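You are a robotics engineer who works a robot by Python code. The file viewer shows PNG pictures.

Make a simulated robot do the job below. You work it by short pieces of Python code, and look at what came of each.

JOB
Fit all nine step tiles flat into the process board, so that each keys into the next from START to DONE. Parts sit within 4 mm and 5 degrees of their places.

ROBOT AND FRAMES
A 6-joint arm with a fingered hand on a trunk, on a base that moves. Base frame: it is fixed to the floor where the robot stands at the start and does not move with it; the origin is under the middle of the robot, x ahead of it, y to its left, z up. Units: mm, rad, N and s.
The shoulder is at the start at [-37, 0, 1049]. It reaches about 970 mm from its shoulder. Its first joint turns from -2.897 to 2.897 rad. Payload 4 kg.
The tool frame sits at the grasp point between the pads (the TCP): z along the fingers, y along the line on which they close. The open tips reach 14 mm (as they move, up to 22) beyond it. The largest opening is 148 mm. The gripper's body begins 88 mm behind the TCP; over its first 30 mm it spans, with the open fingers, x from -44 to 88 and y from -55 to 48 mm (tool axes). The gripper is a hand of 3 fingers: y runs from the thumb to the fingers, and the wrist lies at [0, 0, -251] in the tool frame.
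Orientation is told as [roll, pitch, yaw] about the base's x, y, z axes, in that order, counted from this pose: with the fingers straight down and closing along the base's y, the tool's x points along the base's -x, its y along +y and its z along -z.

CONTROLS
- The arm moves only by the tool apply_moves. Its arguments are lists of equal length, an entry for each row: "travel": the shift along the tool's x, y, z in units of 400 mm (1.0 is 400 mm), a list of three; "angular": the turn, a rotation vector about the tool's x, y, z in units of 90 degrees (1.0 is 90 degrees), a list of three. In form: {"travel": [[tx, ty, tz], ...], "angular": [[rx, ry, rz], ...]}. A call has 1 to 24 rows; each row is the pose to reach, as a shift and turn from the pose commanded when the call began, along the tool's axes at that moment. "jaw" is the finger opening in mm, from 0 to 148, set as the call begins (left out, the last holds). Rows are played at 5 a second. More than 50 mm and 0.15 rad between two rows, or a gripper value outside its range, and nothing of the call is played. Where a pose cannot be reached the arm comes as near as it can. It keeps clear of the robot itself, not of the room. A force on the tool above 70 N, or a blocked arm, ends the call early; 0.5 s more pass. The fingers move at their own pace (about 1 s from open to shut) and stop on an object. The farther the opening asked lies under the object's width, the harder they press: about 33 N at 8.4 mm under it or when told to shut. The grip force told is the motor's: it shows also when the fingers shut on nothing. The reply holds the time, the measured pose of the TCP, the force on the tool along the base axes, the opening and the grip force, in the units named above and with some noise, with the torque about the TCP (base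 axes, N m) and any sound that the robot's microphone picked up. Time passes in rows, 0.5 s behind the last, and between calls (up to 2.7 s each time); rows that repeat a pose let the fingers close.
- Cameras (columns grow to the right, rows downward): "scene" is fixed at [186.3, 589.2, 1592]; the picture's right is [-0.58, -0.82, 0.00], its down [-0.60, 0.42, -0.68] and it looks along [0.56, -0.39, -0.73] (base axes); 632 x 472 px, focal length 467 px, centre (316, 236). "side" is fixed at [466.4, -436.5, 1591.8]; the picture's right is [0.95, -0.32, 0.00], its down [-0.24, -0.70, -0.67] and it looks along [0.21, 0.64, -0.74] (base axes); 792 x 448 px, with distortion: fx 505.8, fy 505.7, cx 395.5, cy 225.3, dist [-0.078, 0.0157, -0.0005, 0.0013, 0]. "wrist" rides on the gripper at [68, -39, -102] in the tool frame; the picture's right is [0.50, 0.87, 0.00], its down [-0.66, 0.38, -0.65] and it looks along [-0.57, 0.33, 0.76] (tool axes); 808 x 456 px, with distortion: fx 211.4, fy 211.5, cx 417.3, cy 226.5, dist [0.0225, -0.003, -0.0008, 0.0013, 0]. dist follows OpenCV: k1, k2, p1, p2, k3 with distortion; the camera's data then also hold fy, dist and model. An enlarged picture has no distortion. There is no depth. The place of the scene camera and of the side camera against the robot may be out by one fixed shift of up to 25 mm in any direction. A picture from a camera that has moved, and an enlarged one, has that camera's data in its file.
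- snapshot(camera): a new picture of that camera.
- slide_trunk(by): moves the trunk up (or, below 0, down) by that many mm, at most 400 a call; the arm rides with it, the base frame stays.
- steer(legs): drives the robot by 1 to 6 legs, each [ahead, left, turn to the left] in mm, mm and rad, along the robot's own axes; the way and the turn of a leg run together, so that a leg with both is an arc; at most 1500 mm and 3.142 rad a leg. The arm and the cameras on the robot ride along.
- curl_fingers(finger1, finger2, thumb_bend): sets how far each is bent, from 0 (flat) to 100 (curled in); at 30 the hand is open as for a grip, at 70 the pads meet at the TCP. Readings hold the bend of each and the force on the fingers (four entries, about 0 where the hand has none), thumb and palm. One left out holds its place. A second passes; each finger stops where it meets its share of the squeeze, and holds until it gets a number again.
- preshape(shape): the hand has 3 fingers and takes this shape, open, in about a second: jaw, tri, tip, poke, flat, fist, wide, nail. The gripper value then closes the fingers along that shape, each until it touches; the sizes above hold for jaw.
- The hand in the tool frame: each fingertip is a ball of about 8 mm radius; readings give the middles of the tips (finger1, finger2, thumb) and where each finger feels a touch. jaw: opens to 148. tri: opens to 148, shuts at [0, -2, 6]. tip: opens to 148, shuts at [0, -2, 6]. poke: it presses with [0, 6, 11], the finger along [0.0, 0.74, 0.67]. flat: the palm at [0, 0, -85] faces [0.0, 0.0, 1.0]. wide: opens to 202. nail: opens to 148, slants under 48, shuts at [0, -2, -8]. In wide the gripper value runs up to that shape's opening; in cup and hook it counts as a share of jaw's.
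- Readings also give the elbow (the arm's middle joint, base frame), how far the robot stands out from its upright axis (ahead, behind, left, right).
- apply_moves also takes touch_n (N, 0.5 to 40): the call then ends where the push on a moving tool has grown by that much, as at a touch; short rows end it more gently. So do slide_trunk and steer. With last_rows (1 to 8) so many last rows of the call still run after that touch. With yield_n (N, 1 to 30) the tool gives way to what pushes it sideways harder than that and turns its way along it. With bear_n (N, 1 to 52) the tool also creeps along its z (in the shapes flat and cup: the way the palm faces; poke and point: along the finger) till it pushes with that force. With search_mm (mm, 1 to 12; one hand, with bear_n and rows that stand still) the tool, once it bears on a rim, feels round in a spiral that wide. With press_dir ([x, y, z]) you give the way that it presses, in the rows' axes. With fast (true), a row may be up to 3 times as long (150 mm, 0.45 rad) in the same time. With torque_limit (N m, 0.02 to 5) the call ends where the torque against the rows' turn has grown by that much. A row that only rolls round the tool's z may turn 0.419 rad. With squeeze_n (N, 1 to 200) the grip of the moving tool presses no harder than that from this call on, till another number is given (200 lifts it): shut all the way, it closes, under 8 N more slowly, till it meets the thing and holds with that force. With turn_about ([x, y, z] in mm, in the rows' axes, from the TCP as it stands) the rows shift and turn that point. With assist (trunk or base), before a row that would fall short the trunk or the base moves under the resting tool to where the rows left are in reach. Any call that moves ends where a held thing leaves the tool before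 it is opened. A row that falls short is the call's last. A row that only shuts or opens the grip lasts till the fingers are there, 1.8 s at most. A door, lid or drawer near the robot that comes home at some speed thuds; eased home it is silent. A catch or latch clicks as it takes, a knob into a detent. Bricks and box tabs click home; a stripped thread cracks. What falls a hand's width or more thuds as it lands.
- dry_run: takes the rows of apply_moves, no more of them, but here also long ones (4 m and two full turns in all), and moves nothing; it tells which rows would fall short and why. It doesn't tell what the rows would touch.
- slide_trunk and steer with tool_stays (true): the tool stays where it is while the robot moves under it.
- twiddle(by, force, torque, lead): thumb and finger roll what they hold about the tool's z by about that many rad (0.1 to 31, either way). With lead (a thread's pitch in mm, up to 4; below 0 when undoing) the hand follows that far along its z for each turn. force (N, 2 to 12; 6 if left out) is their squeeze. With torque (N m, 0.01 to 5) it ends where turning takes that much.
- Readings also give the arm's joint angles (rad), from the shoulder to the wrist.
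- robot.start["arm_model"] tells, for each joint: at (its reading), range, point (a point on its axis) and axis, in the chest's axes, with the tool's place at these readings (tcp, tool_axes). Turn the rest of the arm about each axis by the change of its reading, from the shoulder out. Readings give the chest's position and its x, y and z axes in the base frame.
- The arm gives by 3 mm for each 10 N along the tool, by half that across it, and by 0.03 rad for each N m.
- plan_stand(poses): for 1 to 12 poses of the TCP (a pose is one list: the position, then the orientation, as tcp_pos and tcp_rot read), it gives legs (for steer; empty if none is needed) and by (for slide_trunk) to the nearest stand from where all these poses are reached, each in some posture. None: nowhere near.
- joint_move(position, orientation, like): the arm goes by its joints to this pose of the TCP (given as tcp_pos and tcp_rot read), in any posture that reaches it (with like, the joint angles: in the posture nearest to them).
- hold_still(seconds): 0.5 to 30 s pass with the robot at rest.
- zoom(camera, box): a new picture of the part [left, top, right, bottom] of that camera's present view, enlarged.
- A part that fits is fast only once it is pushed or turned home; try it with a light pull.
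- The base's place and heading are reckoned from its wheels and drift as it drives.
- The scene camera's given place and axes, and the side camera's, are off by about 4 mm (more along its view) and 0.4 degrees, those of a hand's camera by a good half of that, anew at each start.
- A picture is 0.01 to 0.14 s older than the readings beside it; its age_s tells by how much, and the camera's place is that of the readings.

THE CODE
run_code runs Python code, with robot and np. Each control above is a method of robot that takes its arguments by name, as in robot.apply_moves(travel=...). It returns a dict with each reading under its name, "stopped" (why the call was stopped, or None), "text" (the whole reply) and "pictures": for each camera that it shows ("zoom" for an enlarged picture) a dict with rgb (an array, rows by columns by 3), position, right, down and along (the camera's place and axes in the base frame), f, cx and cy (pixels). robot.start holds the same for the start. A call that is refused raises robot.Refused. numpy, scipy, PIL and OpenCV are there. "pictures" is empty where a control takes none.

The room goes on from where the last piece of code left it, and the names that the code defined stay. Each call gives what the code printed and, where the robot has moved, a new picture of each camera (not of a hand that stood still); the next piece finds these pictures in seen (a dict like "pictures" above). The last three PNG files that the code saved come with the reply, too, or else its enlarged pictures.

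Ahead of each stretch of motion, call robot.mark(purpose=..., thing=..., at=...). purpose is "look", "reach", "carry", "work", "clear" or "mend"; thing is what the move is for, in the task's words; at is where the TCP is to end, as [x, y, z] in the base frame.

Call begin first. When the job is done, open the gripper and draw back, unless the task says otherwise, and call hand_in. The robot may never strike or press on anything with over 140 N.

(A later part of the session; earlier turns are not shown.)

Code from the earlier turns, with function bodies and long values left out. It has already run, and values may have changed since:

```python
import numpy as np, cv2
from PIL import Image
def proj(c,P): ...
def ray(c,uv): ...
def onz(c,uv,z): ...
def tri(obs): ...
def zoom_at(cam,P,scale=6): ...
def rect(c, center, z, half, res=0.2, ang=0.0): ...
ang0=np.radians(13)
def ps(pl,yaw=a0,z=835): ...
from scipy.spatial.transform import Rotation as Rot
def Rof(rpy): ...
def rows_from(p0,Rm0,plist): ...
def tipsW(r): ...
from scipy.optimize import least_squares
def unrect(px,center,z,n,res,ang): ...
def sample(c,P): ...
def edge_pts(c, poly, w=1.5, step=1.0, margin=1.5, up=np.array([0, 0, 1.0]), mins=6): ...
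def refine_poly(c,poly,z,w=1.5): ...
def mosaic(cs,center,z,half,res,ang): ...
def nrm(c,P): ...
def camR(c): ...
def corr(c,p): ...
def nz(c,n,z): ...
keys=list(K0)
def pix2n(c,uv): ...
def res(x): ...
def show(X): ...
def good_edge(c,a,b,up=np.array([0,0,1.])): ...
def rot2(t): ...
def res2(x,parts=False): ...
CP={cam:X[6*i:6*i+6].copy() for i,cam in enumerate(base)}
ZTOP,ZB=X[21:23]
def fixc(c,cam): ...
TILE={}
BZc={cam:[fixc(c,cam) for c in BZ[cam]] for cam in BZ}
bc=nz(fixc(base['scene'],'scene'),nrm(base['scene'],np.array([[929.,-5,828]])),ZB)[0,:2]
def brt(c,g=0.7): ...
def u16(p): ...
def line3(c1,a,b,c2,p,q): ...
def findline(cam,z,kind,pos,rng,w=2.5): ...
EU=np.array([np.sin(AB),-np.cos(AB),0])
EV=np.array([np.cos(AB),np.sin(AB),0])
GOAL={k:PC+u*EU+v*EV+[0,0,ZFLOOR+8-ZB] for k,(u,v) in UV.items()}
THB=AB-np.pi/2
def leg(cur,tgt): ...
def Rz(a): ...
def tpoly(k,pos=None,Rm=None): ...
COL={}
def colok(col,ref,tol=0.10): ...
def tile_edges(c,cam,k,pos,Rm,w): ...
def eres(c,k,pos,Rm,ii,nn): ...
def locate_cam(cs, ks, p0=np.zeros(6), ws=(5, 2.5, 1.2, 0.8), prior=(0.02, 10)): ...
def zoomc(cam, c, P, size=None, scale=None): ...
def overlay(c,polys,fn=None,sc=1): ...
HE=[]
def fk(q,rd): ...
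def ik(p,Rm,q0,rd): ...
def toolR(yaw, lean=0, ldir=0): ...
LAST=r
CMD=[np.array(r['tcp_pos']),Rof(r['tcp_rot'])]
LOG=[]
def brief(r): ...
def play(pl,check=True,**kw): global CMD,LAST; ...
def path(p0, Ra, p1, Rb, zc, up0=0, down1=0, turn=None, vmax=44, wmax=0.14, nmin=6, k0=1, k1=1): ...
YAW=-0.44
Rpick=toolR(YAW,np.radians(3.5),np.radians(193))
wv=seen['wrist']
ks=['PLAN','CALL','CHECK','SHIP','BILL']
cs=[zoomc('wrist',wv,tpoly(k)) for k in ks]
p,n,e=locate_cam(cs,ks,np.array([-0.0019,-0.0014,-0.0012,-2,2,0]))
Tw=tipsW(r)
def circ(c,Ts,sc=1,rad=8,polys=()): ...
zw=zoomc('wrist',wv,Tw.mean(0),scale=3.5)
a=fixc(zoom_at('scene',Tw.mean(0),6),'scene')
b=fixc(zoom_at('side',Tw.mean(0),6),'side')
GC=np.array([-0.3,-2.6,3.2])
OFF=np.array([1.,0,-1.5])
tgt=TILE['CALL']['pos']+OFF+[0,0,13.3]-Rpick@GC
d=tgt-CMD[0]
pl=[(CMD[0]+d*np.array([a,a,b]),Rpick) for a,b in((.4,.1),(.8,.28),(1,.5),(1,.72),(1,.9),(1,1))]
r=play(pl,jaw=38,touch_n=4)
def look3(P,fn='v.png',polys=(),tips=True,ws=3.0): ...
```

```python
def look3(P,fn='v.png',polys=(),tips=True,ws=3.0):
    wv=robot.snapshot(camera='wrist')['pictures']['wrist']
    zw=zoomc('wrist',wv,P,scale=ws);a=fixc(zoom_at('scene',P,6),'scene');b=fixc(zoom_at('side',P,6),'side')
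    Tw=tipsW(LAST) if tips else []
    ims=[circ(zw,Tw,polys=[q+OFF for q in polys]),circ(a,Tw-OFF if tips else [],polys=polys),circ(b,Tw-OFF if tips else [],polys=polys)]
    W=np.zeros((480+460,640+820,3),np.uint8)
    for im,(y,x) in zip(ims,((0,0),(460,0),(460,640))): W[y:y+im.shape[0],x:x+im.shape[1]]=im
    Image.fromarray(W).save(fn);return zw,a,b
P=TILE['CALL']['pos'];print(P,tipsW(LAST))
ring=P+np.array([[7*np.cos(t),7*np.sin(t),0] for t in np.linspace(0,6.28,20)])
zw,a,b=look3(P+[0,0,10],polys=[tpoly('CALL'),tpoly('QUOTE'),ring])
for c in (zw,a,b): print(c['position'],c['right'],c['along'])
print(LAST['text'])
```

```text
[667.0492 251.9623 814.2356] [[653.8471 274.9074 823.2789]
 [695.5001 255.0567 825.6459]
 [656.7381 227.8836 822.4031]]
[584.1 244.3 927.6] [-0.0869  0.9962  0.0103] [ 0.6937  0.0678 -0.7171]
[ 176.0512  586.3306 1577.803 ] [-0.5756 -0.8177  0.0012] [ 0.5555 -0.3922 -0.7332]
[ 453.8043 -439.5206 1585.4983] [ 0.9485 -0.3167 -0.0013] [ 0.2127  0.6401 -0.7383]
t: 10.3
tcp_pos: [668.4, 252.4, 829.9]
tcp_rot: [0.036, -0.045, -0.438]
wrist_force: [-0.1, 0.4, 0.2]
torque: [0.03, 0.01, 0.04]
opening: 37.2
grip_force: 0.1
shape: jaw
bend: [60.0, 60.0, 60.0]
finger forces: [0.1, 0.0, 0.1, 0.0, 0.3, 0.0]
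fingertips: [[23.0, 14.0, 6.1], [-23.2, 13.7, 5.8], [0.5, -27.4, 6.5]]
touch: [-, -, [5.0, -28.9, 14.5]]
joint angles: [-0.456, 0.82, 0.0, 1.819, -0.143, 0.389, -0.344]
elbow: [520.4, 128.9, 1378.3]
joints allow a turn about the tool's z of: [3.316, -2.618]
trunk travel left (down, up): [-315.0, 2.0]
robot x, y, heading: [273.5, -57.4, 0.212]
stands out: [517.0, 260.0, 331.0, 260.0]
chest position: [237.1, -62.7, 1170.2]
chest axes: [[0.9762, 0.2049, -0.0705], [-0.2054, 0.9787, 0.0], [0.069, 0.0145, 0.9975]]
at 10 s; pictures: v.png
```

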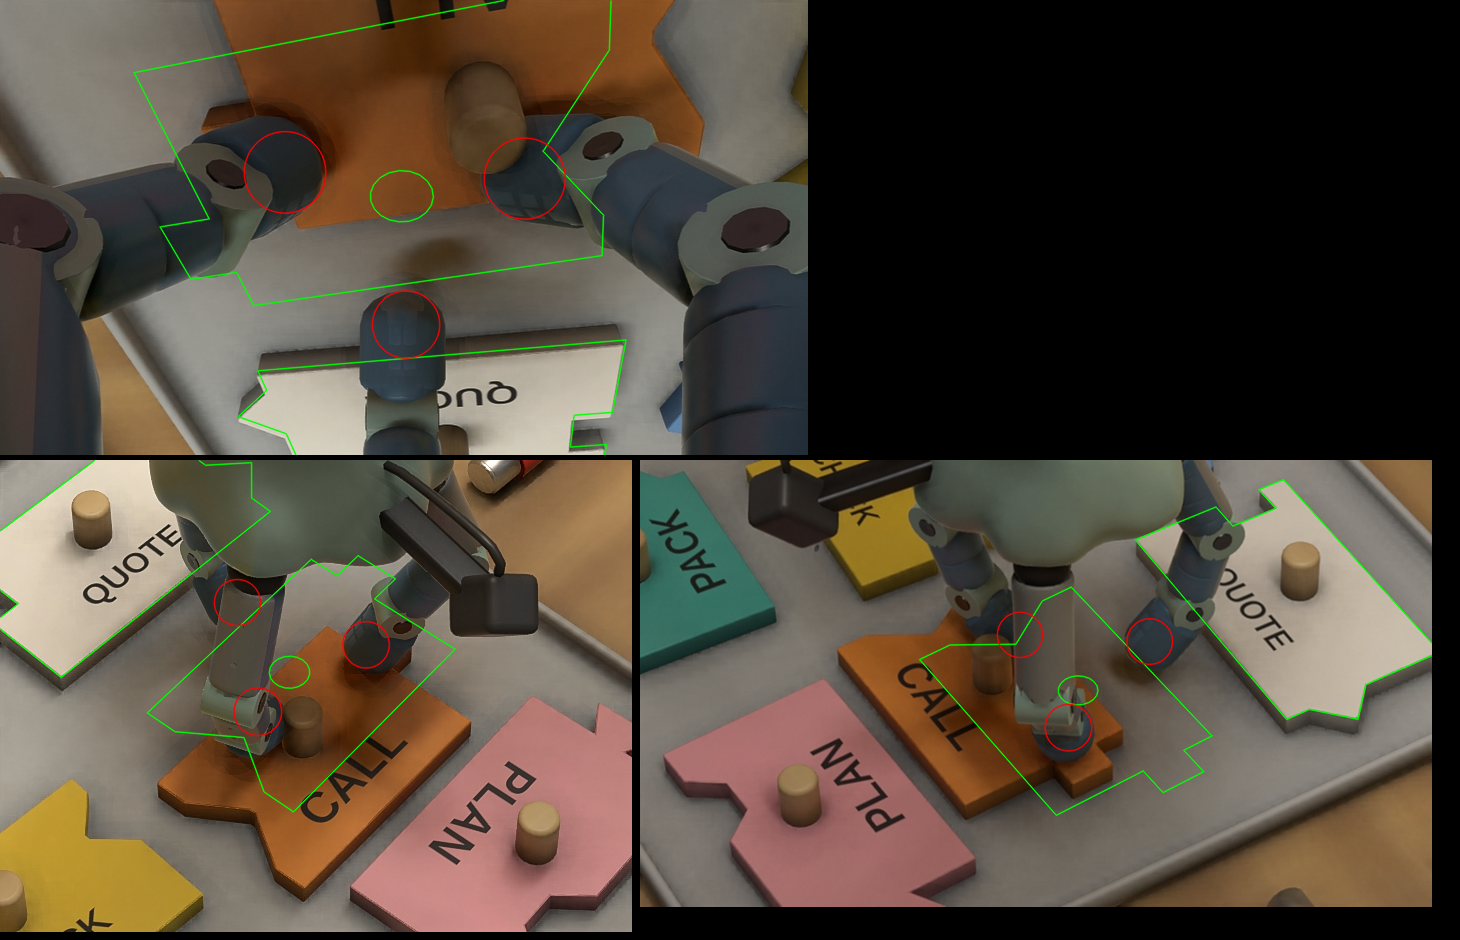

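```python
def colmask(im,ref,tol=0.07):
    im=im.astype(np.float32)+8;b=(ref+8)/np.linalg.norm(ref+8);n=np.linalg.norm(im,axis=2)
    g=n/np.linalg.norm(ref+8);return (np.linalg.norm(im/n[...,None]-b,axis=2)<tol)&(g>0.72)&(g<1.35)
def coarse(k,cams,ctr,th0,z,half=110,res=1.0,dth=np.radians(np.arange(-30,31,2))):
    M=sum(colmask(rect(c,ctr,z,half,res,np.pi/2),COL[k][cam]).astype(np.float32) for cam,c in cams.items())/len(cams)
    best=(-1e9,)
    for a in dth:
        Pp=TILE[k]['L']@rot2(th0+a).T;hs=int(75/res);Tm=np.zeros((2*hs+1,2*hs+1),np.float32)
        cv2.fillPoly(Tm,[(np.c_[hs+Pp[:,0]/res,hs-Pp[:,1]/res]*16).astype(np.int32)],1,8,4)
        s=cv2.filter2D(M,-1,Tm,borderType=cv2.BORDER_CONSTANT);j,i=np.unravel_index(s.argmax(),s.shape)
        if s[j,i]>best[0]:best=(s[j,i],a,i,j,Tm.sum())
    n=M.shape[0];return np.array([ctr[0]+(best[2]-(n-1)/2)*res,ctr[1]-(best[3]-(n-1)/2)*res,z]),th0+best[1],best[0]/best[4]
def track(k,cams,pos,Rm,free=(0,1,5),ws=(3,1.5,0.8),prior=None,verbose=False):
    # cams: list of (name, corrected camera). free: of x,y,z,rx,ry,rz
    pos=np.array(pos,float);free=list(free)
    for w in ws:
        ob=[(c,)+tile_edges(c,cam,k,pos,Rm,w) for cam,c in cams];ob=[o for o in ob if len(o[1])]
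        def un(x):
            v=np.zeros(6);v[free]=x;return pos+v[:3],Rot.from_rotvec(v[3:]).as_matrix()@Rm
        def f(x):
            a,b=un(x);return np.concatenate([eres(c,k,a,b,ii,nn)/0.15 for c,ii,nn in ob]+[x/np.array([20,20,20,.2,.2,.2])[free]])
        s=least_squares(f,np.zeros(len(free)),loss='cauchy',f_scale=max(1,w*1.5),x_scale=np.array([1,1,1,.02,.02,.02])[free]);pos,Rm=un(s.x)
    e=s.fun[:-len(free)]*.15;sd=np.sqrt(np.diag(np.linalg.inv(s.jac.T@s.jac)))
    return pos,Rm,dict(n=[len(o[1]) for o in ob],med=round(float(np.median(np.abs(e))),3),sd=(sd*3).round(3))
def yawof(Rm): return np.arctan2(Rm[1,0],Rm[0,0])
def fixed_zooms(P,sc=5.5): return [(cam,fixc(zoom_at(cam,P,sc),cam)) for cam in ('scene','side')]
def refind(k,update=True,z=None):
    t=TILE[k];z=t['pos'][2] if z is None else z
    wide={cam:fixc(zoom_at(cam,t['pos'],3),cam) for cam in('scene','side')}
    pc,th,sc=coarse(k,wide,t['pos'],t['th'],z)
    cz=fixed_zooms(pc);pos,Rm,inf=track(k,cz,pc,Rz(th),ws=(4,2,1,0.8))
    print(k,'moved',(pos-t['pos']).round(2),np.degrees((yawof(Rm)-t['th']+np.pi)%(2*np.pi)-np.pi).round(2),'score',round(float(sc),2),inf)
    if update: t['pos'],t['R'],t['th']=pos,Rm,yawof(Rm)
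    return cz
for k in keys: refind(k,update=(k=='CALL'))
P=TILE['CALL']['pos'];ring=P+np.array([[7*np.cos(t),7*np.sin(t),0] for t in np.linspace(0,6.28,20)])
OFF=np.array([1.,0,0])
zw,a,b=look3(P+[0,0,10],polys=[tpoly('CALL'),tpoly('QUOTE'),ring])
print(P,tipsW(LAST))
```

```text
BILL moved [0.01 0.04 0.  ] -0.01 score 0.52 {'n': [188, 72], 'med': 0.028, 'sd': array([0.038, 0.065, 0.001])}
SHIP moved [0.   0.02 0.  ] -0.01 score 0.88 {'n': [196, 221], 'med': 0.159, 'sd': array([0.046, 0.069, 0.001])}
ORDER moved [ 0.03 -0.    0.  ] 0.03 score 0.86 {'n': [172, 161], 'med': 0.043, 'sd': array([0.038, 0.047, 0.001])}
MAKE moved [ 0.01 -0.01  0.  ] 0.03 score 0.47 {'n': [204, 51], 'med': 0.053, 'sd': array([0.049, 0.055, 0.002])}
CHECK moved [-0.06  0.    0.  ] -0.0 score 0.63 {'n': [219, 120], 'med': 0.037, 'sd': array([0.036, 0.051, 0.001])}
PACK moved [-0.04 -0.    0.  ] -0.02 score 0.83 {'n': [200, 150], 'med': 0.047, 'sd': array([0.041, 0.045, 0.001])}
QUOTE moved [8.81 0.58 0.  ] 11.01 score 0.7 {'n': [48, 37], 'med': 0.35, 'sd': array([0.202, 0.22 , 0.005])}
CALL moved [-27.34  13.61   0.  ] -1.03 score 0.16 {'n': [103, 116], 'med': 0.072, 'sd': array([0.053, 0.087, 0.002])}
PLAN moved [ 0.09 -0.02  0.  ] 0.04 score 0.86 {'n': [228, 237], 'med': 0.092, 'sd': array([0.041, 0.047, 0.001])}
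[639.7123 265.5718 814.2356] [[653.8471 274.9074 823.2789]
 [695.5001 255.0567 825.6459]
 [656.7381 227.8836 822.4031]]
at 10 s; pictures: v.png
```

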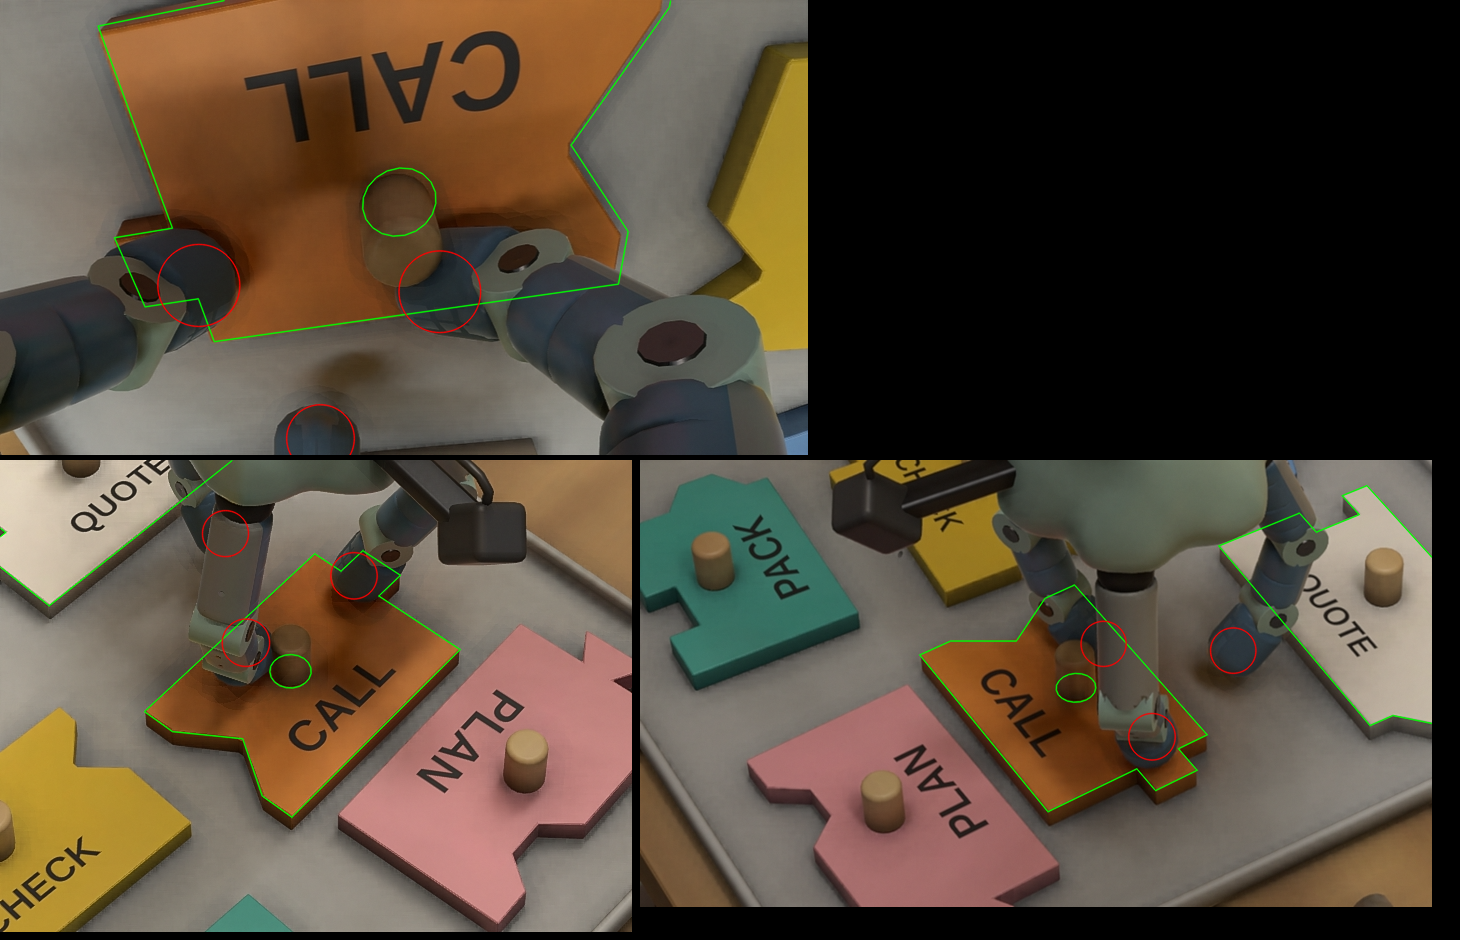

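```python
GC=np.array([0,-0.3,6.0])
tgt=TILE['CALL']['pos']+OFF+[0,0,11.7]-Rpick@GC;print(tgt,CMD[0])
pl=[(tgt-np.array([a,b,-z]),Rpick) for a,b,z in((-27.5,9,0.3),(-24,4,0.6),(-17,0.5,0.5),(-9,0,0.2),(-3,0,0),(0,0,0))]
robot.mark(purpose='mend',thing='CALL tile',at=tgt.round(0).tolist())
r=play(pl,touch_n=4)
cz=refind('CALL')
print('tips centre - knob',(tipsW(r).mean(0)-TILE['CALL']['pos']).round(1))
P=TILE['CALL']['pos'];_=look3(P+[0,0,10],polys=[tpoly('CALL')])
```

```text
[640.4829 265.7608 831.9357] [668.6923 254.398  829.3134]
stopped None | t 12.2 tcp [640.2, 263.6, 831.7] [0.038, -0.047, -0.438] F [-0.3, 0.3, -0.9] Tq [0.03, -0.05, -0.02] open 37.2 grip 0.0
   ff [0.1, 0.1, 0.0, 0.0, 0.0, 0.0] tips [[23.0, 14.0, 6.1], [-23.2, 13.7, 5.8], [0.5, -27.4, 6.5]] q [-0.511, 0.796, 0.0, 1.876, -0.173, 0.361, -0.258] chest [237.0, -62.7, 1170.1]
    ["joints allow a turn about the tool's z of: [3.142, -2.793]"]
   meas-cmd [-0.28 -2.16 -0.24] [0.0006 0.0008 0.0029]
CALL moved [-0.08 -0.07  0.  ] 0.01 score 0.11 {'n': [62, 107], 'med': 0.091, 'sd': array([0.072, 0.075, 0.002])}
tips centre - knob [ 0.9 -1.7 11.3]
at 12 s; pictures: scene, wrist, side, v.png
```

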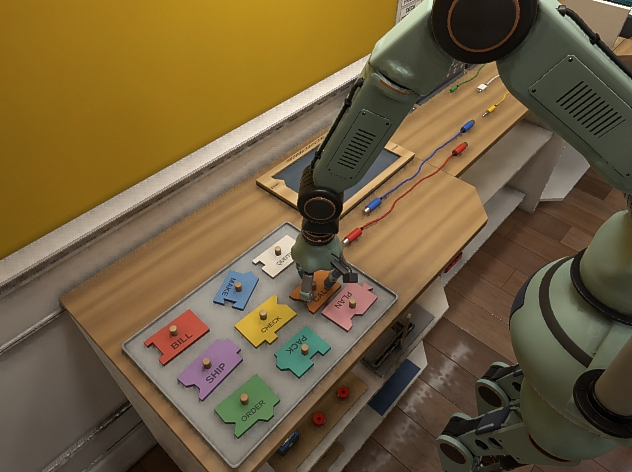

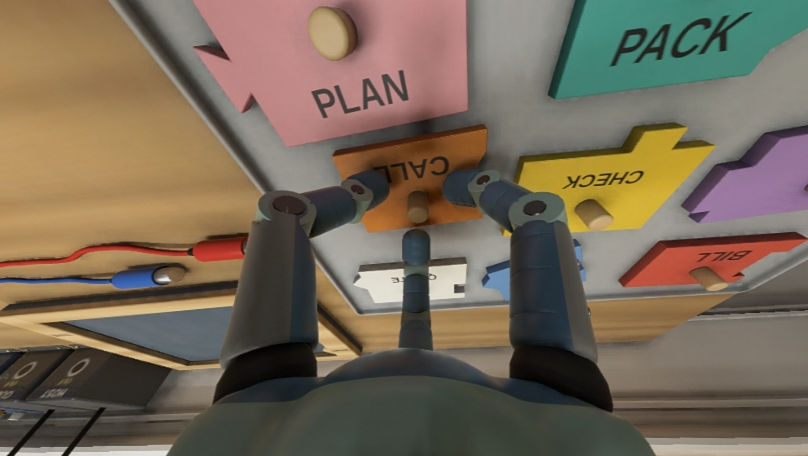

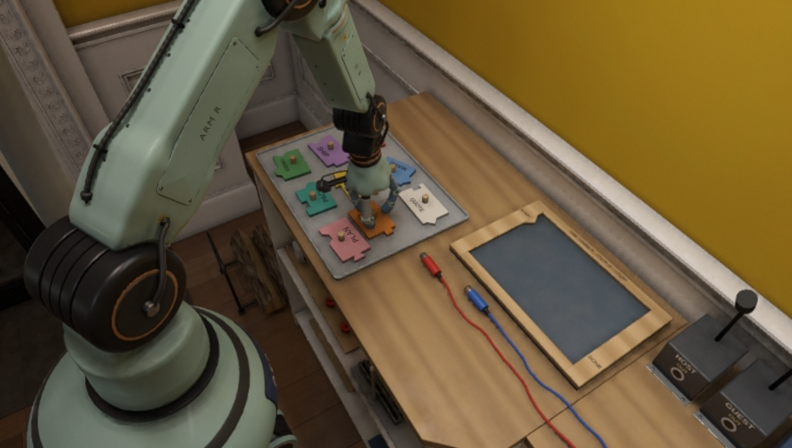

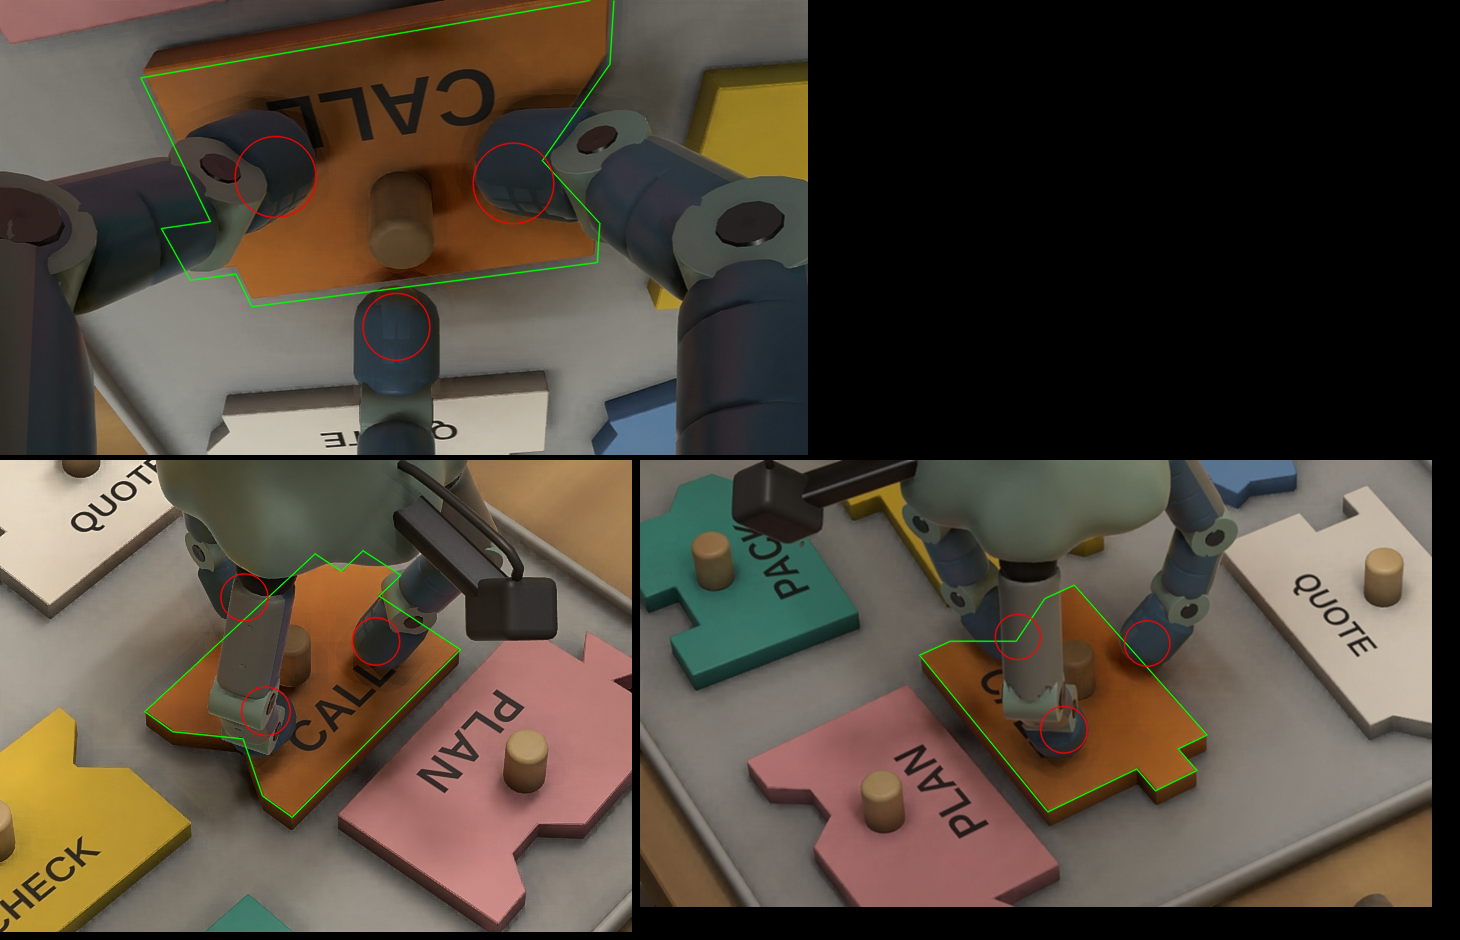

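```python
robot.mark(purpose='reach',thing='CALL tile',at=CMD[0].round(0).tolist())
r=play([(CMD[0],CMD[1])],check=False,jaw=0,squeeze_n=18)
print(r['bend'])
def held(k,pos=None,Rm=None,ws=(3,1.5,0.8,0.6),show=None):
    t=TILE[k];pos=t['pos'] if pos is None else pos;Rm=t['R'] if Rm is None else Rm
    cz=fixed_zooms(pos)
    a,b,inf=track(k,cz,pos,Rm,free=(0,1,2,5),ws=ws[:2])
    a,b,inf=track(k,cz,a,b,free=range(6),ws=ws[1:])
    print(k,'pos',a.round(2),'yaw',np.degrees(yawof(b)).round(2),'tilt(up xy, deg)',np.degrees(b[:2,2]).round(2),inf)
    return a,b,cz
a,b,cz=held('CALL')
print('tips - knob',(tipsW(r)-a).round(1))
_=look3(a+[0,0,10],polys=[tpoly('CALL',a,b)])
```

```text
stopped None | t 14.0 tcp [640.6, 263.7, 831.6] [0.038, -0.047, -0.438] F [0.6, 0.2, -0.2] Tq [0.02, 0.0, -0.01] open 9.1 grip 18.2
   ff [16.1, 16.7, 0.1, 0.1, 15.9, 0.0] tips [[10.3, 6.4, 5.8], [-11.2, 5.0, 5.8], [-0.8, -10.5, 4.8]] q [-0.511, 0.796, 0.0, 1.874, -0.171, 0.361, -0.26] chest [237.1, -62.7, 1170.1]
    ['mean force: [-0.02, 0.14, 0.26]', 'touch: [[5.5, 3.4, 5.9], [-7.6, 3.2, 5.8], [0.5, -6.1, 5.3]]', "joints allow a turn about the tool's z of: [3.142, -2.793]"]
   meas-cmd [ 0.12 -2.06 -0.34] [0.0006 0.0008 0.0029]
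[68.0, 68.0, 67.0]
CALL pos [638.63 264.73 815.19] yaw -75.4 tilt(up xy, deg) [0.18 0.52] {'n': [56, 112], 'med': 0.071, 'sd': array([0.09 , 0.092, 0.129, 0.002, 0.004, 0.003])}
tips - knob [[ -4.3   9.2  10.4]
 [ 14.5  -1.2  11.3]
 [ -1.5 -10.8  11.3]]
at 14 s; pictures: scene, wrist, side, v.png
```

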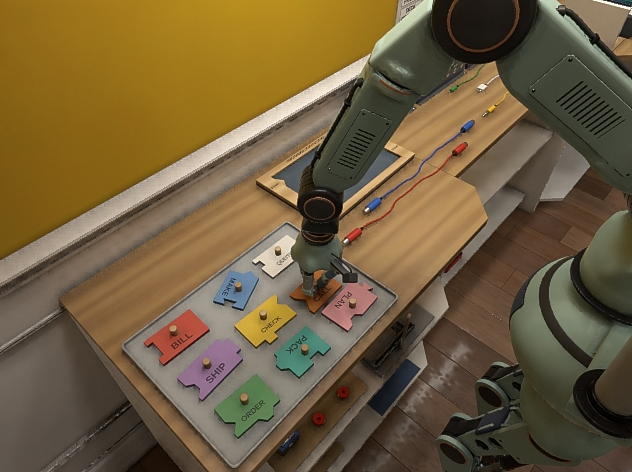

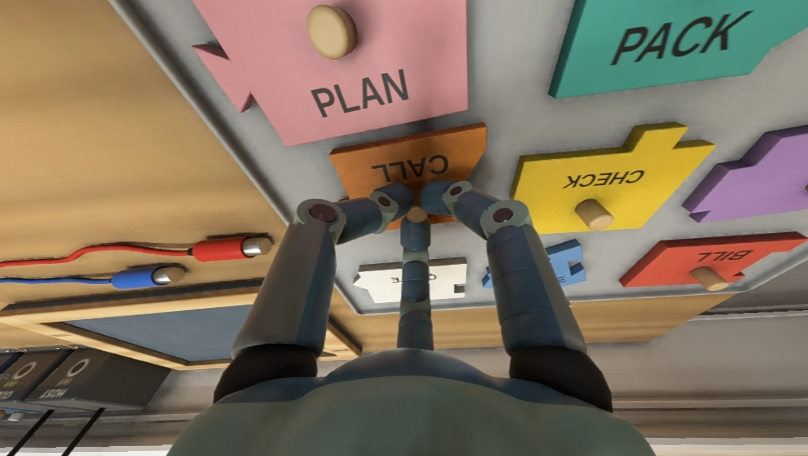

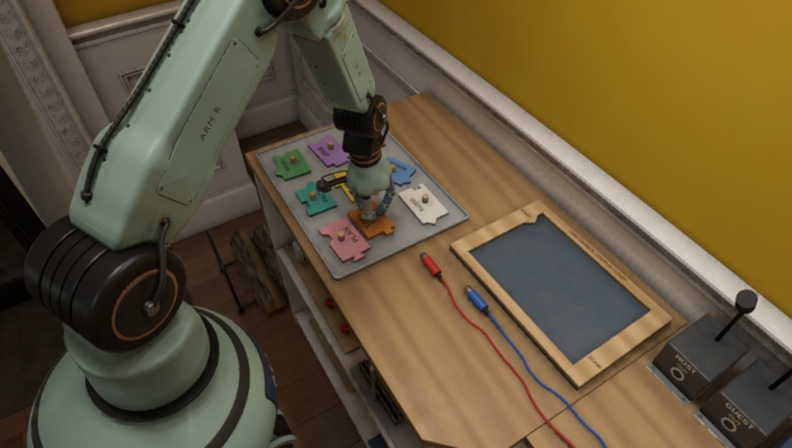

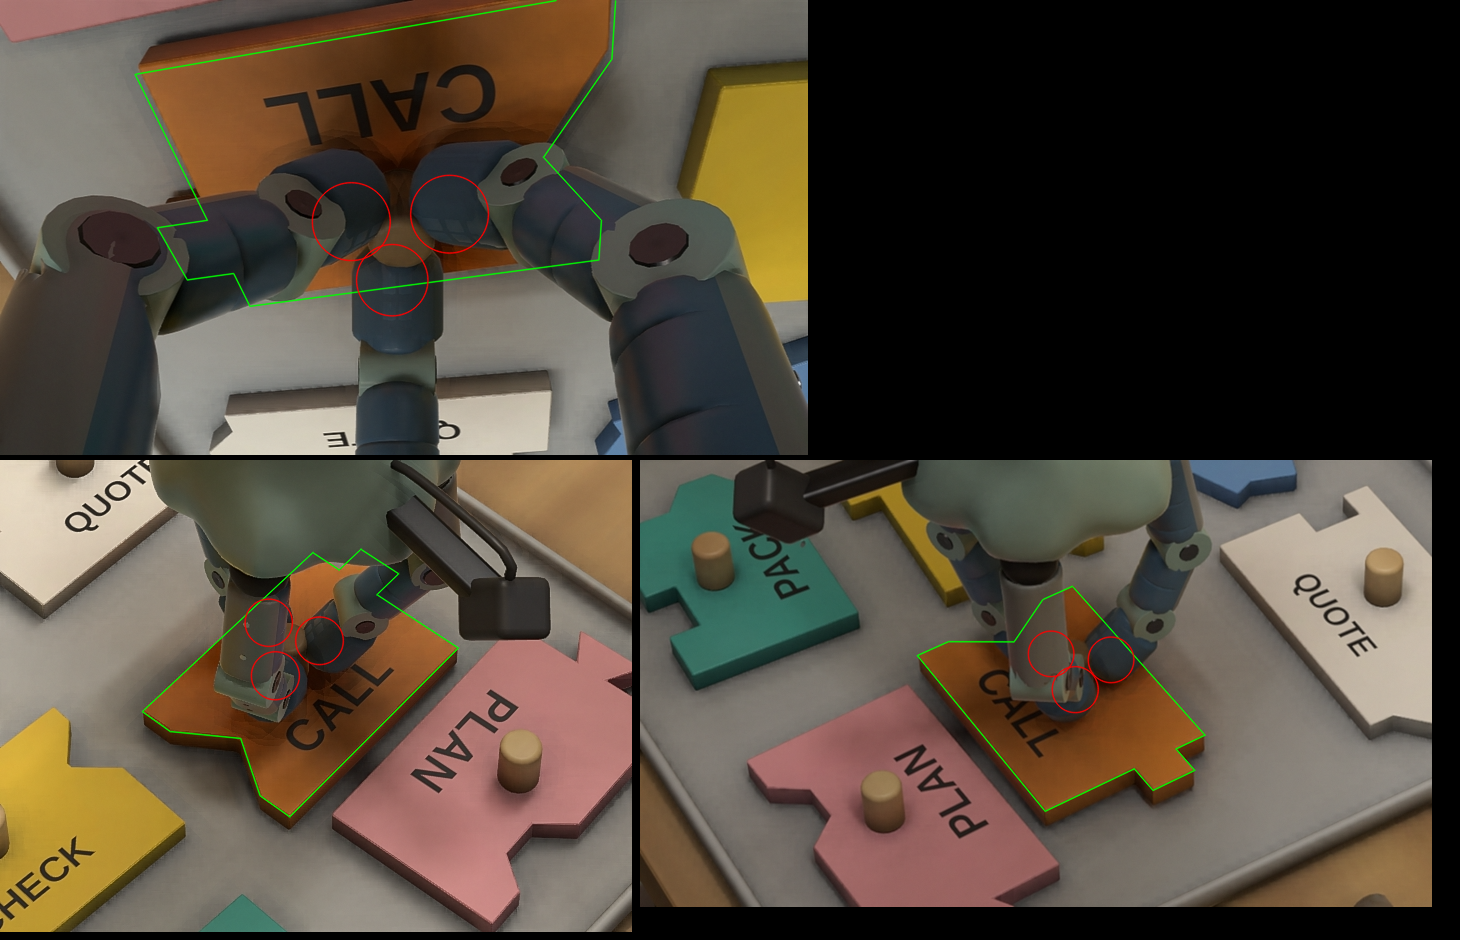

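```python
OFF=np.array([2.3,-0.5,0])
def meas(): return np.array(LAST['tcp_pos']),Rof(LAST['tcp_rot'])
def clearance(k,pl,rel):
    # least height of the carried tile's underside over anything it passes
    worst=(1e9,None)
    dense=[]
    seq=[(CMD[0],CMD[1])]+pl
    for (p,A),(q,B) in zip(seq[:-1],seq[1:]):
        for t in (0.25,.5,.75,1): dense.append((p+(q-p)*t,Rot.from_rotvec(Rot.from_matrix(B@A.T).as_rotvec()*t).as_matrix()@A))
    for p,A in dense:
        pos=p+A@rel[0]-OFF;poly=tpoly(k,pos,A@rel[1]);cont=poly[:,:2].astype(np.float32);zb_=poly[:,2].min()-8
        for j in keys:
            if j==k:continue
            d=-cv2.pointPolygonTest(cont,tuple(map(float,TILE[j]['pos'][:2])),True)
            if d<7+8:
                h=zb_-(TILE[j]['pos'][2]+18)
                if h<worst[0]:worst=(round(h,1),j)
    return worst
def carry(k,tpos,tR,hover=5,turn=None,lift=75,goal=None,**kw):
    global REL
    p,A=meas();REL=(A.T@(tpos+OFF-p),A.T@tR)
    goal=GOAL[k] if goal is None else goal
    Rg=Rz(THB)@REL[1].T;pg=np.r_[goal[:2],ZB+8+hover]+OFF-Rg@REL[0]
    # carry the present lag between command and reading along
    Rg=Rg@(A.T@CMD[1]);pg=pg+kw.pop('lag',np.zeros(3))
    pl=path(CMD[0],CMD[1],pg,Rg,CMD[0][2]+lift,14,12,turn=turn,**kw)
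    print(len(pl),'rows; clearance',clearance(k,pl,REL),'top',max(q[0][2] for q in pl).round(0))
    return pl
pl=carry('CALL',a,b,lag=np.array([0.2,1.3,0]))
for q in pl: print(q[0].round(0),end=' ')
robot.mark(purpose='carry',thing='CALL tile',at=pl[-1][0].round(0).tolist())
r=play(pl)
def predicted():
    p,A=meas();return p+A@REL[0]-OFF,A@REL[1]
def report(k,a,b,goal=None):
    goal=GOAL[k] if goal is None else goal;d=a-goal
    print('   off its place: u %.2f v %.2f z %.2f yaw %.2f deg'%(d@EU,d@EV,d[2],np.degrees((yawof(b)-THB+np.pi)%(2*np.pi)-np.pi)))
pa,pb=predicted();print('pred',pa.round(1))
a,b,cz=held('CALL',pa,pb,ws=(6,3,1.5,0.8,0.6));report('CALL',a,b)
_=look3(a+[0,0,10],polys=[tpoly('CALL',a,b)],tips=False)
```

```text
13 rows; clearance (np.float64(38.4), 'QUOTE') top 900.0
[640. 266. 843.] [648. 262. 865.] [678. 248. 883.] [716. 229. 893.] [755. 210. 898.] [794. 191. 900.] [833. 172. 900.] [873. 153. 898.] [910. 135. 894.] [940. 120. 886.] [960. 110. 875.] [965. 108. 860.] [965. 108. 852.] stopped None | t 17.0 tcp [965.3, 107.8, 852.8] [0.045, -0.041, -0.463] F [0.1, 0.2, 0.4] Tq [-0.01, 0.02, -0.02] open 9.2 grip 17.9
   ff [16.5, 17.2, 0.0, 0.0, 15.1, 0.0] tips [[10.3, 6.4, 5.8], [-11.2, 5.0, 5.8], [-0.8, -10.5, 4.8]] q [-0.021, 1.276, 0.0, 0.66, 0.007, 1.075, -0.885] chest [236.2, -63.0, 1169.9]
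    ['touch: [[5.9, 3.5, 6.0], [-7.4, 4.1, 5.8], [0.0, -6.4, 4.7]]', "joints allow a turn about the tool's z of: [3.84, -2.094]"]
   meas-cmd [ 0.67 -0.57  0.4 ] [ 0.0006  0.0064 -0.001 ]
pred [963.3 109.  836.4]
CALL pos [961.37 108.27 835.7 ] yaw -77.24 tilt(up xy, deg) [-0.41  0.46] {'n': [119, 144], 'med': 0.042, 'sd': array([0.117, 0.075, 0.13 , 0.003, 0.002, 0.002])}
   off its place: u -0.30 v -1.12 z 13.40 yaw -0.65 deg
at 17 s; pictures: scene, wrist, side, v.png
```

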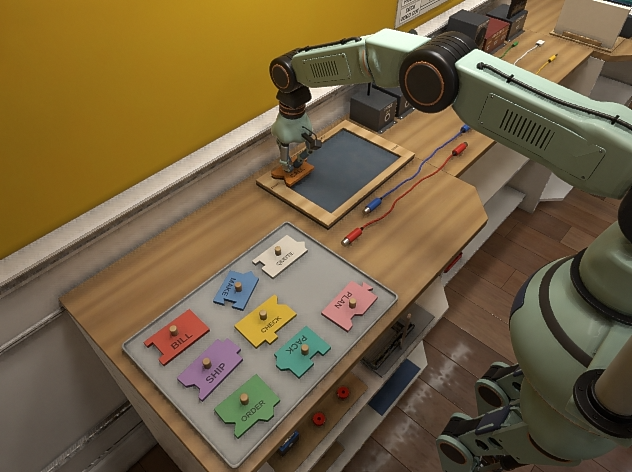

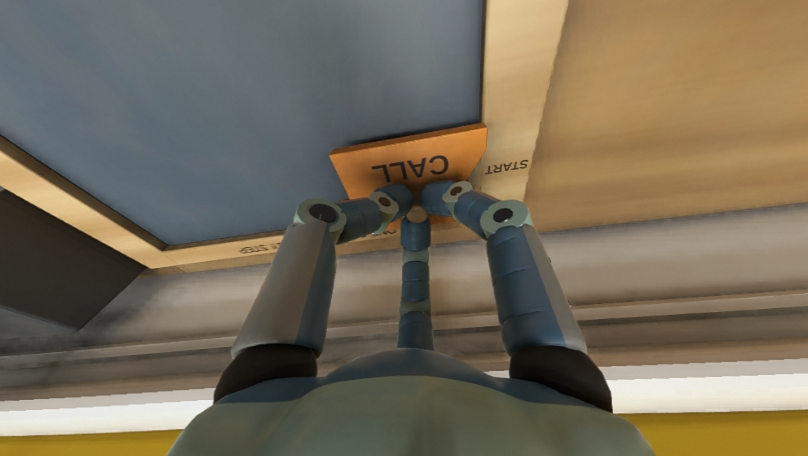

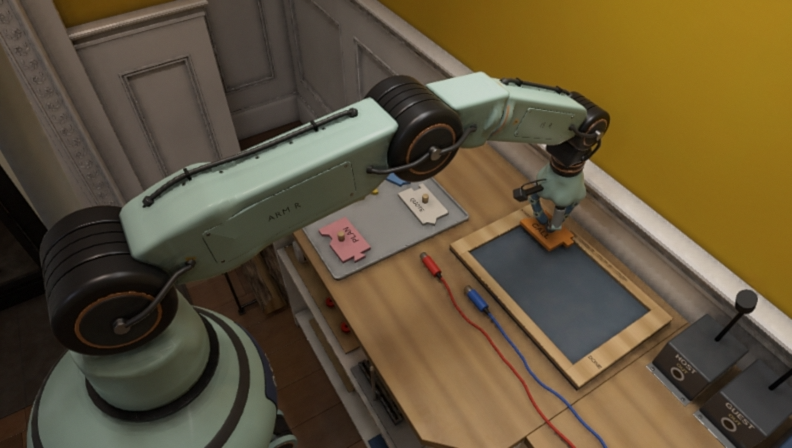

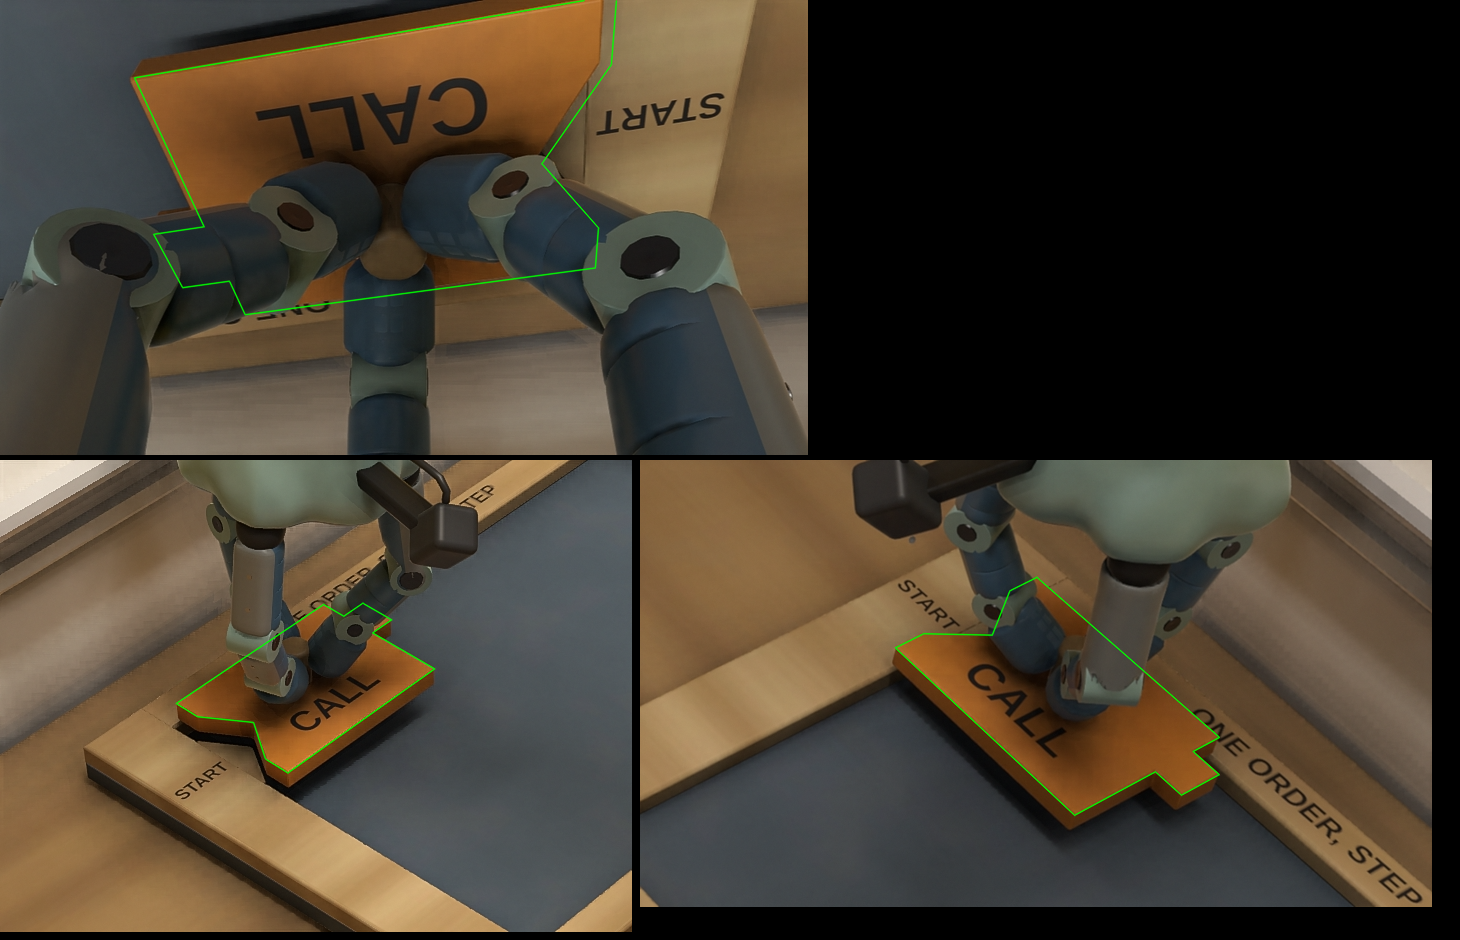

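```python
BREF={cam:mosaic(BZc[cam],bc,ZB,(190,135),0.25,ang0) for cam in BZc}
def board_check():
    out=[]
    for (x,y,hw,hh) in [(129,263,58,18),(1416,778,56,18),(1015,82,58,19),(520,85,50,19)]:
        Pw=unrect([(x,y)],bc,ZB,(1520,1080),.25,ang0)[0]
        for cam,c in fixed_zooms(Pw,6):
            m=mosaic([c],Pw,ZB,(40,30),0.25,ang0);gm=cv2.cvtColor(m,cv2.COLOR_RGB2GRAY).astype(np.float32)
            t=cv2.cvtColor(BREF[cam],cv2.COLOR_RGB2GRAY).astype(np.float32)[y-hh:y+hh+1,x-hw:x+hw+1]
            s=cv2.matchTemplate(gm,t,cv2.TM_CCOEFF_NORMED);j,i=np.unravel_index(s.argmax(),s.shape)
            if s[j,i]<0.85 or min(i,j)==0 or j==s.shape[0]-1 or i==s.shape[1]-1:continue
            dx=.5*(s[j,i-1]-s[j,i+1])/(s[j,i-1]-2*s[j,i]+s[j,i+1]);dy=.5*(s[j-1,i]-s[j+1,i])/(s[j-1,i]-2*s[j,i]+s[j+1,i])
            out.append((round(float(i+dx+hw-159.5)*.25,2),round(-float(j+dy+hh-119.5)*.25,2)))
    print('board shift u,v:',out);return np.array(out)
board_check()
def fix_rows(a,b,goal,zs,fs,thg=None):
    # rows that bring the tile (a,b) level over goal, by shares fs, at tile-top heights zs
    p,A=meas();dR=Rot.from_matrix(Rz(THB if thg is None else thg)@b.T).as_rotvec();arm=p-(a+OFF);out=[]
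    for z,f in zip(zs,fs):
        Rd=Rot.from_rotvec(dR*f).as_matrix();d=np.r_[(goal-a)[:2]*f,z-a[2]]+Rd@arm-arm
        out.append((CMD[0]+d,Rd@CMD[1]))
    return out
robot.mark(purpose='carry',thing='CALL tile',at=(CMD[0]-[0,0,13]).round(0).tolist())
p_,A_=meas();REL=(A_.T@(a+OFF-p_),A_.T@b)
r=play(fix_rows(a,b,GOAL['CALL'],(834.2,832.8,832.2),(.7,1,1)),touch_n=4)
a,b,cz=held('CALL',*predicted());report('CALL',a,b);report('pred',*predicted())
```

```text
board shift u,v: [(0.03, 0.03), (0.08, -0.12), (-0.01, 0.01), (-0.0, 0.12), (-0.03, 0.04), (-0.06, 0.05)]
stopped None | t 18.1 tcp [965.4, 106.5, 848.2] [0.054, -0.035, -0.453] F [0.5, 0.0, 0.5] Tq [-0.04, 0.01, 0.01] open 9.3 grip 17.9
   ff [16.5, 17.7, 0.0, 0.0, 14.9, 0.0] tips [[10.3, 6.4, 5.8], [-11.2, 5.0, 5.8], [-0.8, -10.5, 4.8]] q [-0.016, 1.288, 0.0, 0.644, 0.023, 1.077, -0.904] chest [236.1, -62.9, 1169.9]
    ['touch: [[6.5, 3.4, 5.7], [-7.1, 4.0, 5.7], [-0.8, -5.7, 5.4]]', "joints allow a turn about the tool's z of: [3.84, -2.094]"]
   meas-cmd [-0.51 -1.72 -0.69] [ 0.0032  0.0006 -0.0019]
CALL pos [961.94 108.65 831.83] yaw -76.88 tilt(up xy, deg) [-0.24 -0.13] {'n': [119, 138], 'med': 0.049, 'sd': array([0.107, 0.073, 0.112, 0.002, 0.002, 0.002])}
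   off its place: u -0.54 v -0.48 z 9.53 yaw -0.29 deg
Traceback (most recent call last):
  File "code30", line 25, in <module>
    a,b,cz=held('CALL',*predicted());report('CALL',a,b);report('pred',*predicted())
                                                        ~~~~~~^^^^^^^^^^^^^^^^^^^^^
  File "code29", line 36, in report
    goal=GOAL[k] if goal is None else goal;d=a-goal
         ~~~~^^^
KeyError: 'pred'
at 18 s; pictures: scene, wrist, side, 216_zoom.png, 219_zoom.png, 220_zoom.png
```

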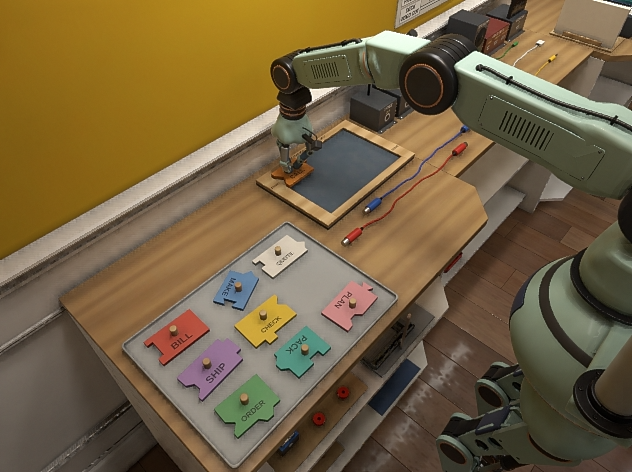

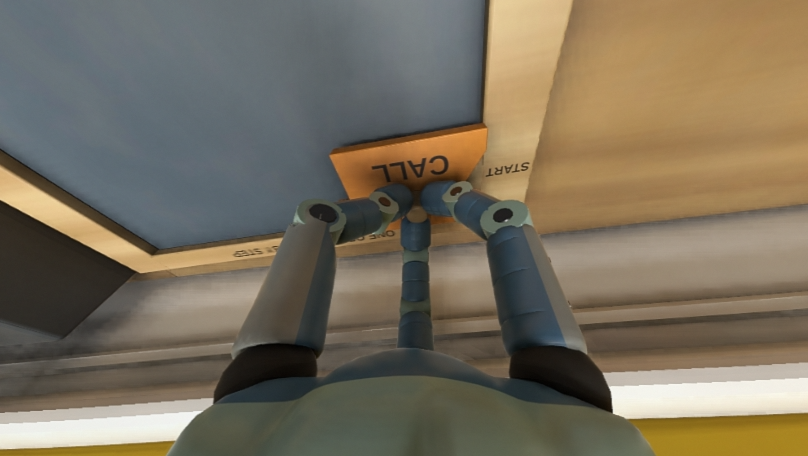

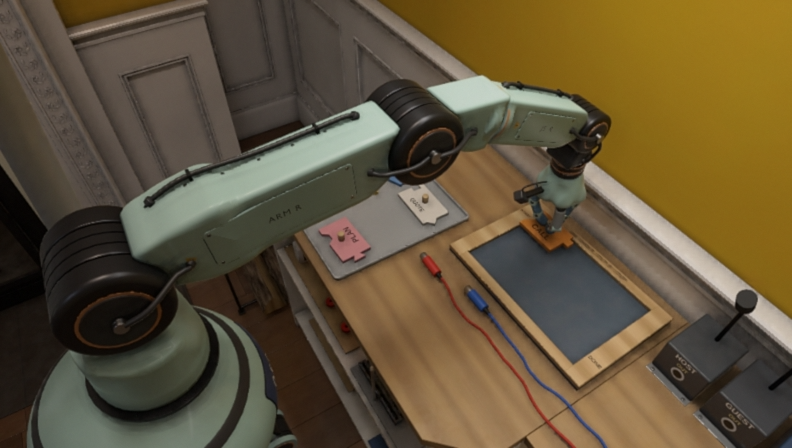

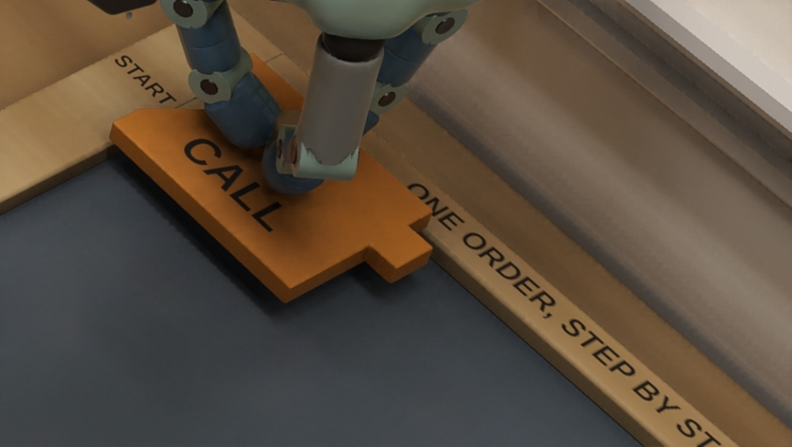

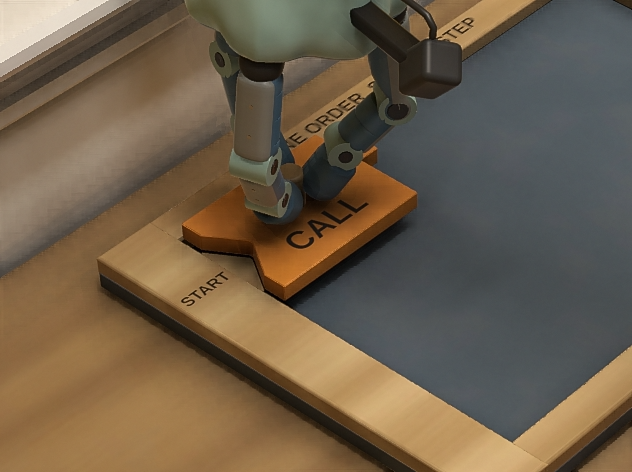

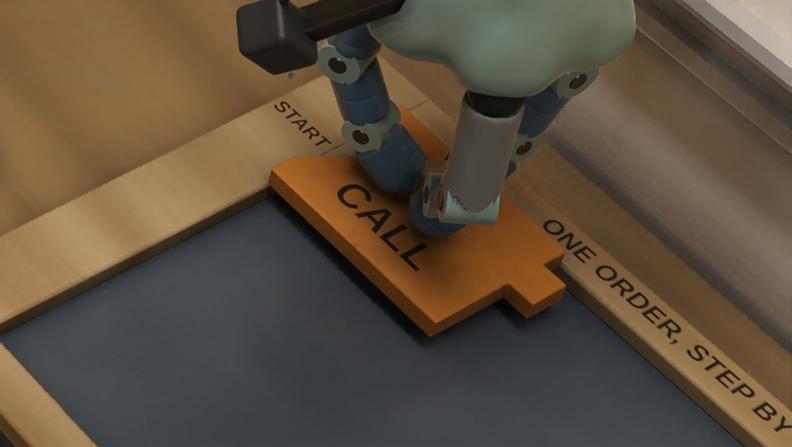

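```python
p_,A_=meas();REL=(A_.T@(a+OFF-p_),A_.T@b)
r=play(fix_rows(a,b,GOAL['CALL']-0.1*EU,(831,828.5,825.5,823,821.5),(.8,1,1,1,1)),touch_n=5)
a,b,cz=held('CALL',*predicted());report('CALL',a,b)
_=look3(a+[0,0,5],polys=[tpoly('CALL',a,b)],tips=False)
```

```text
stopped None | t 19.4 tcp [966.8, 106.7, 839.5] [0.044, -0.035, -0.445] F [0.3, 1.4, -1.3] Tq [0.03, -0.02, 0.01] open 9.3 grip 17.9
   ff [16.8, 18.1, 0.0, 0.0, 14.7, 0.0] tips [[10.3, 6.4, 5.8], [-11.2, 5.0, 5.8], [-0.8, -10.5, 4.8]] q [-0.017, 1.325, 0.0, 0.595, 0.016, 1.098, -0.909] chest [236.2, -63.0, 1169.8]
    ['touch: [[6.1, 3.9, 5.6], [-7.4, 4.2, 6.2], [-0.7, -6.2, 5.1]]', "joints allow a turn about the tool's z of: [3.84, -2.094]"]
   meas-cmd [ 0.25 -1.25  0.94] [-0.0036  0.0007  0.0006]
CALL pos [963.07 108.1  822.58] yaw -76.82 tilt(up xy, deg) [0.22 0.29] {'n': [129, 138], 'med': 0.043, 'sd': array([0.093, 0.063, 0.104, 0.002, 0.002, 0.002])}
   off its place: u 0.26 v 0.50 z 0.28 yaw -0.23 deg
at 19 s; pictures: scene, wrist, side, v.png
```

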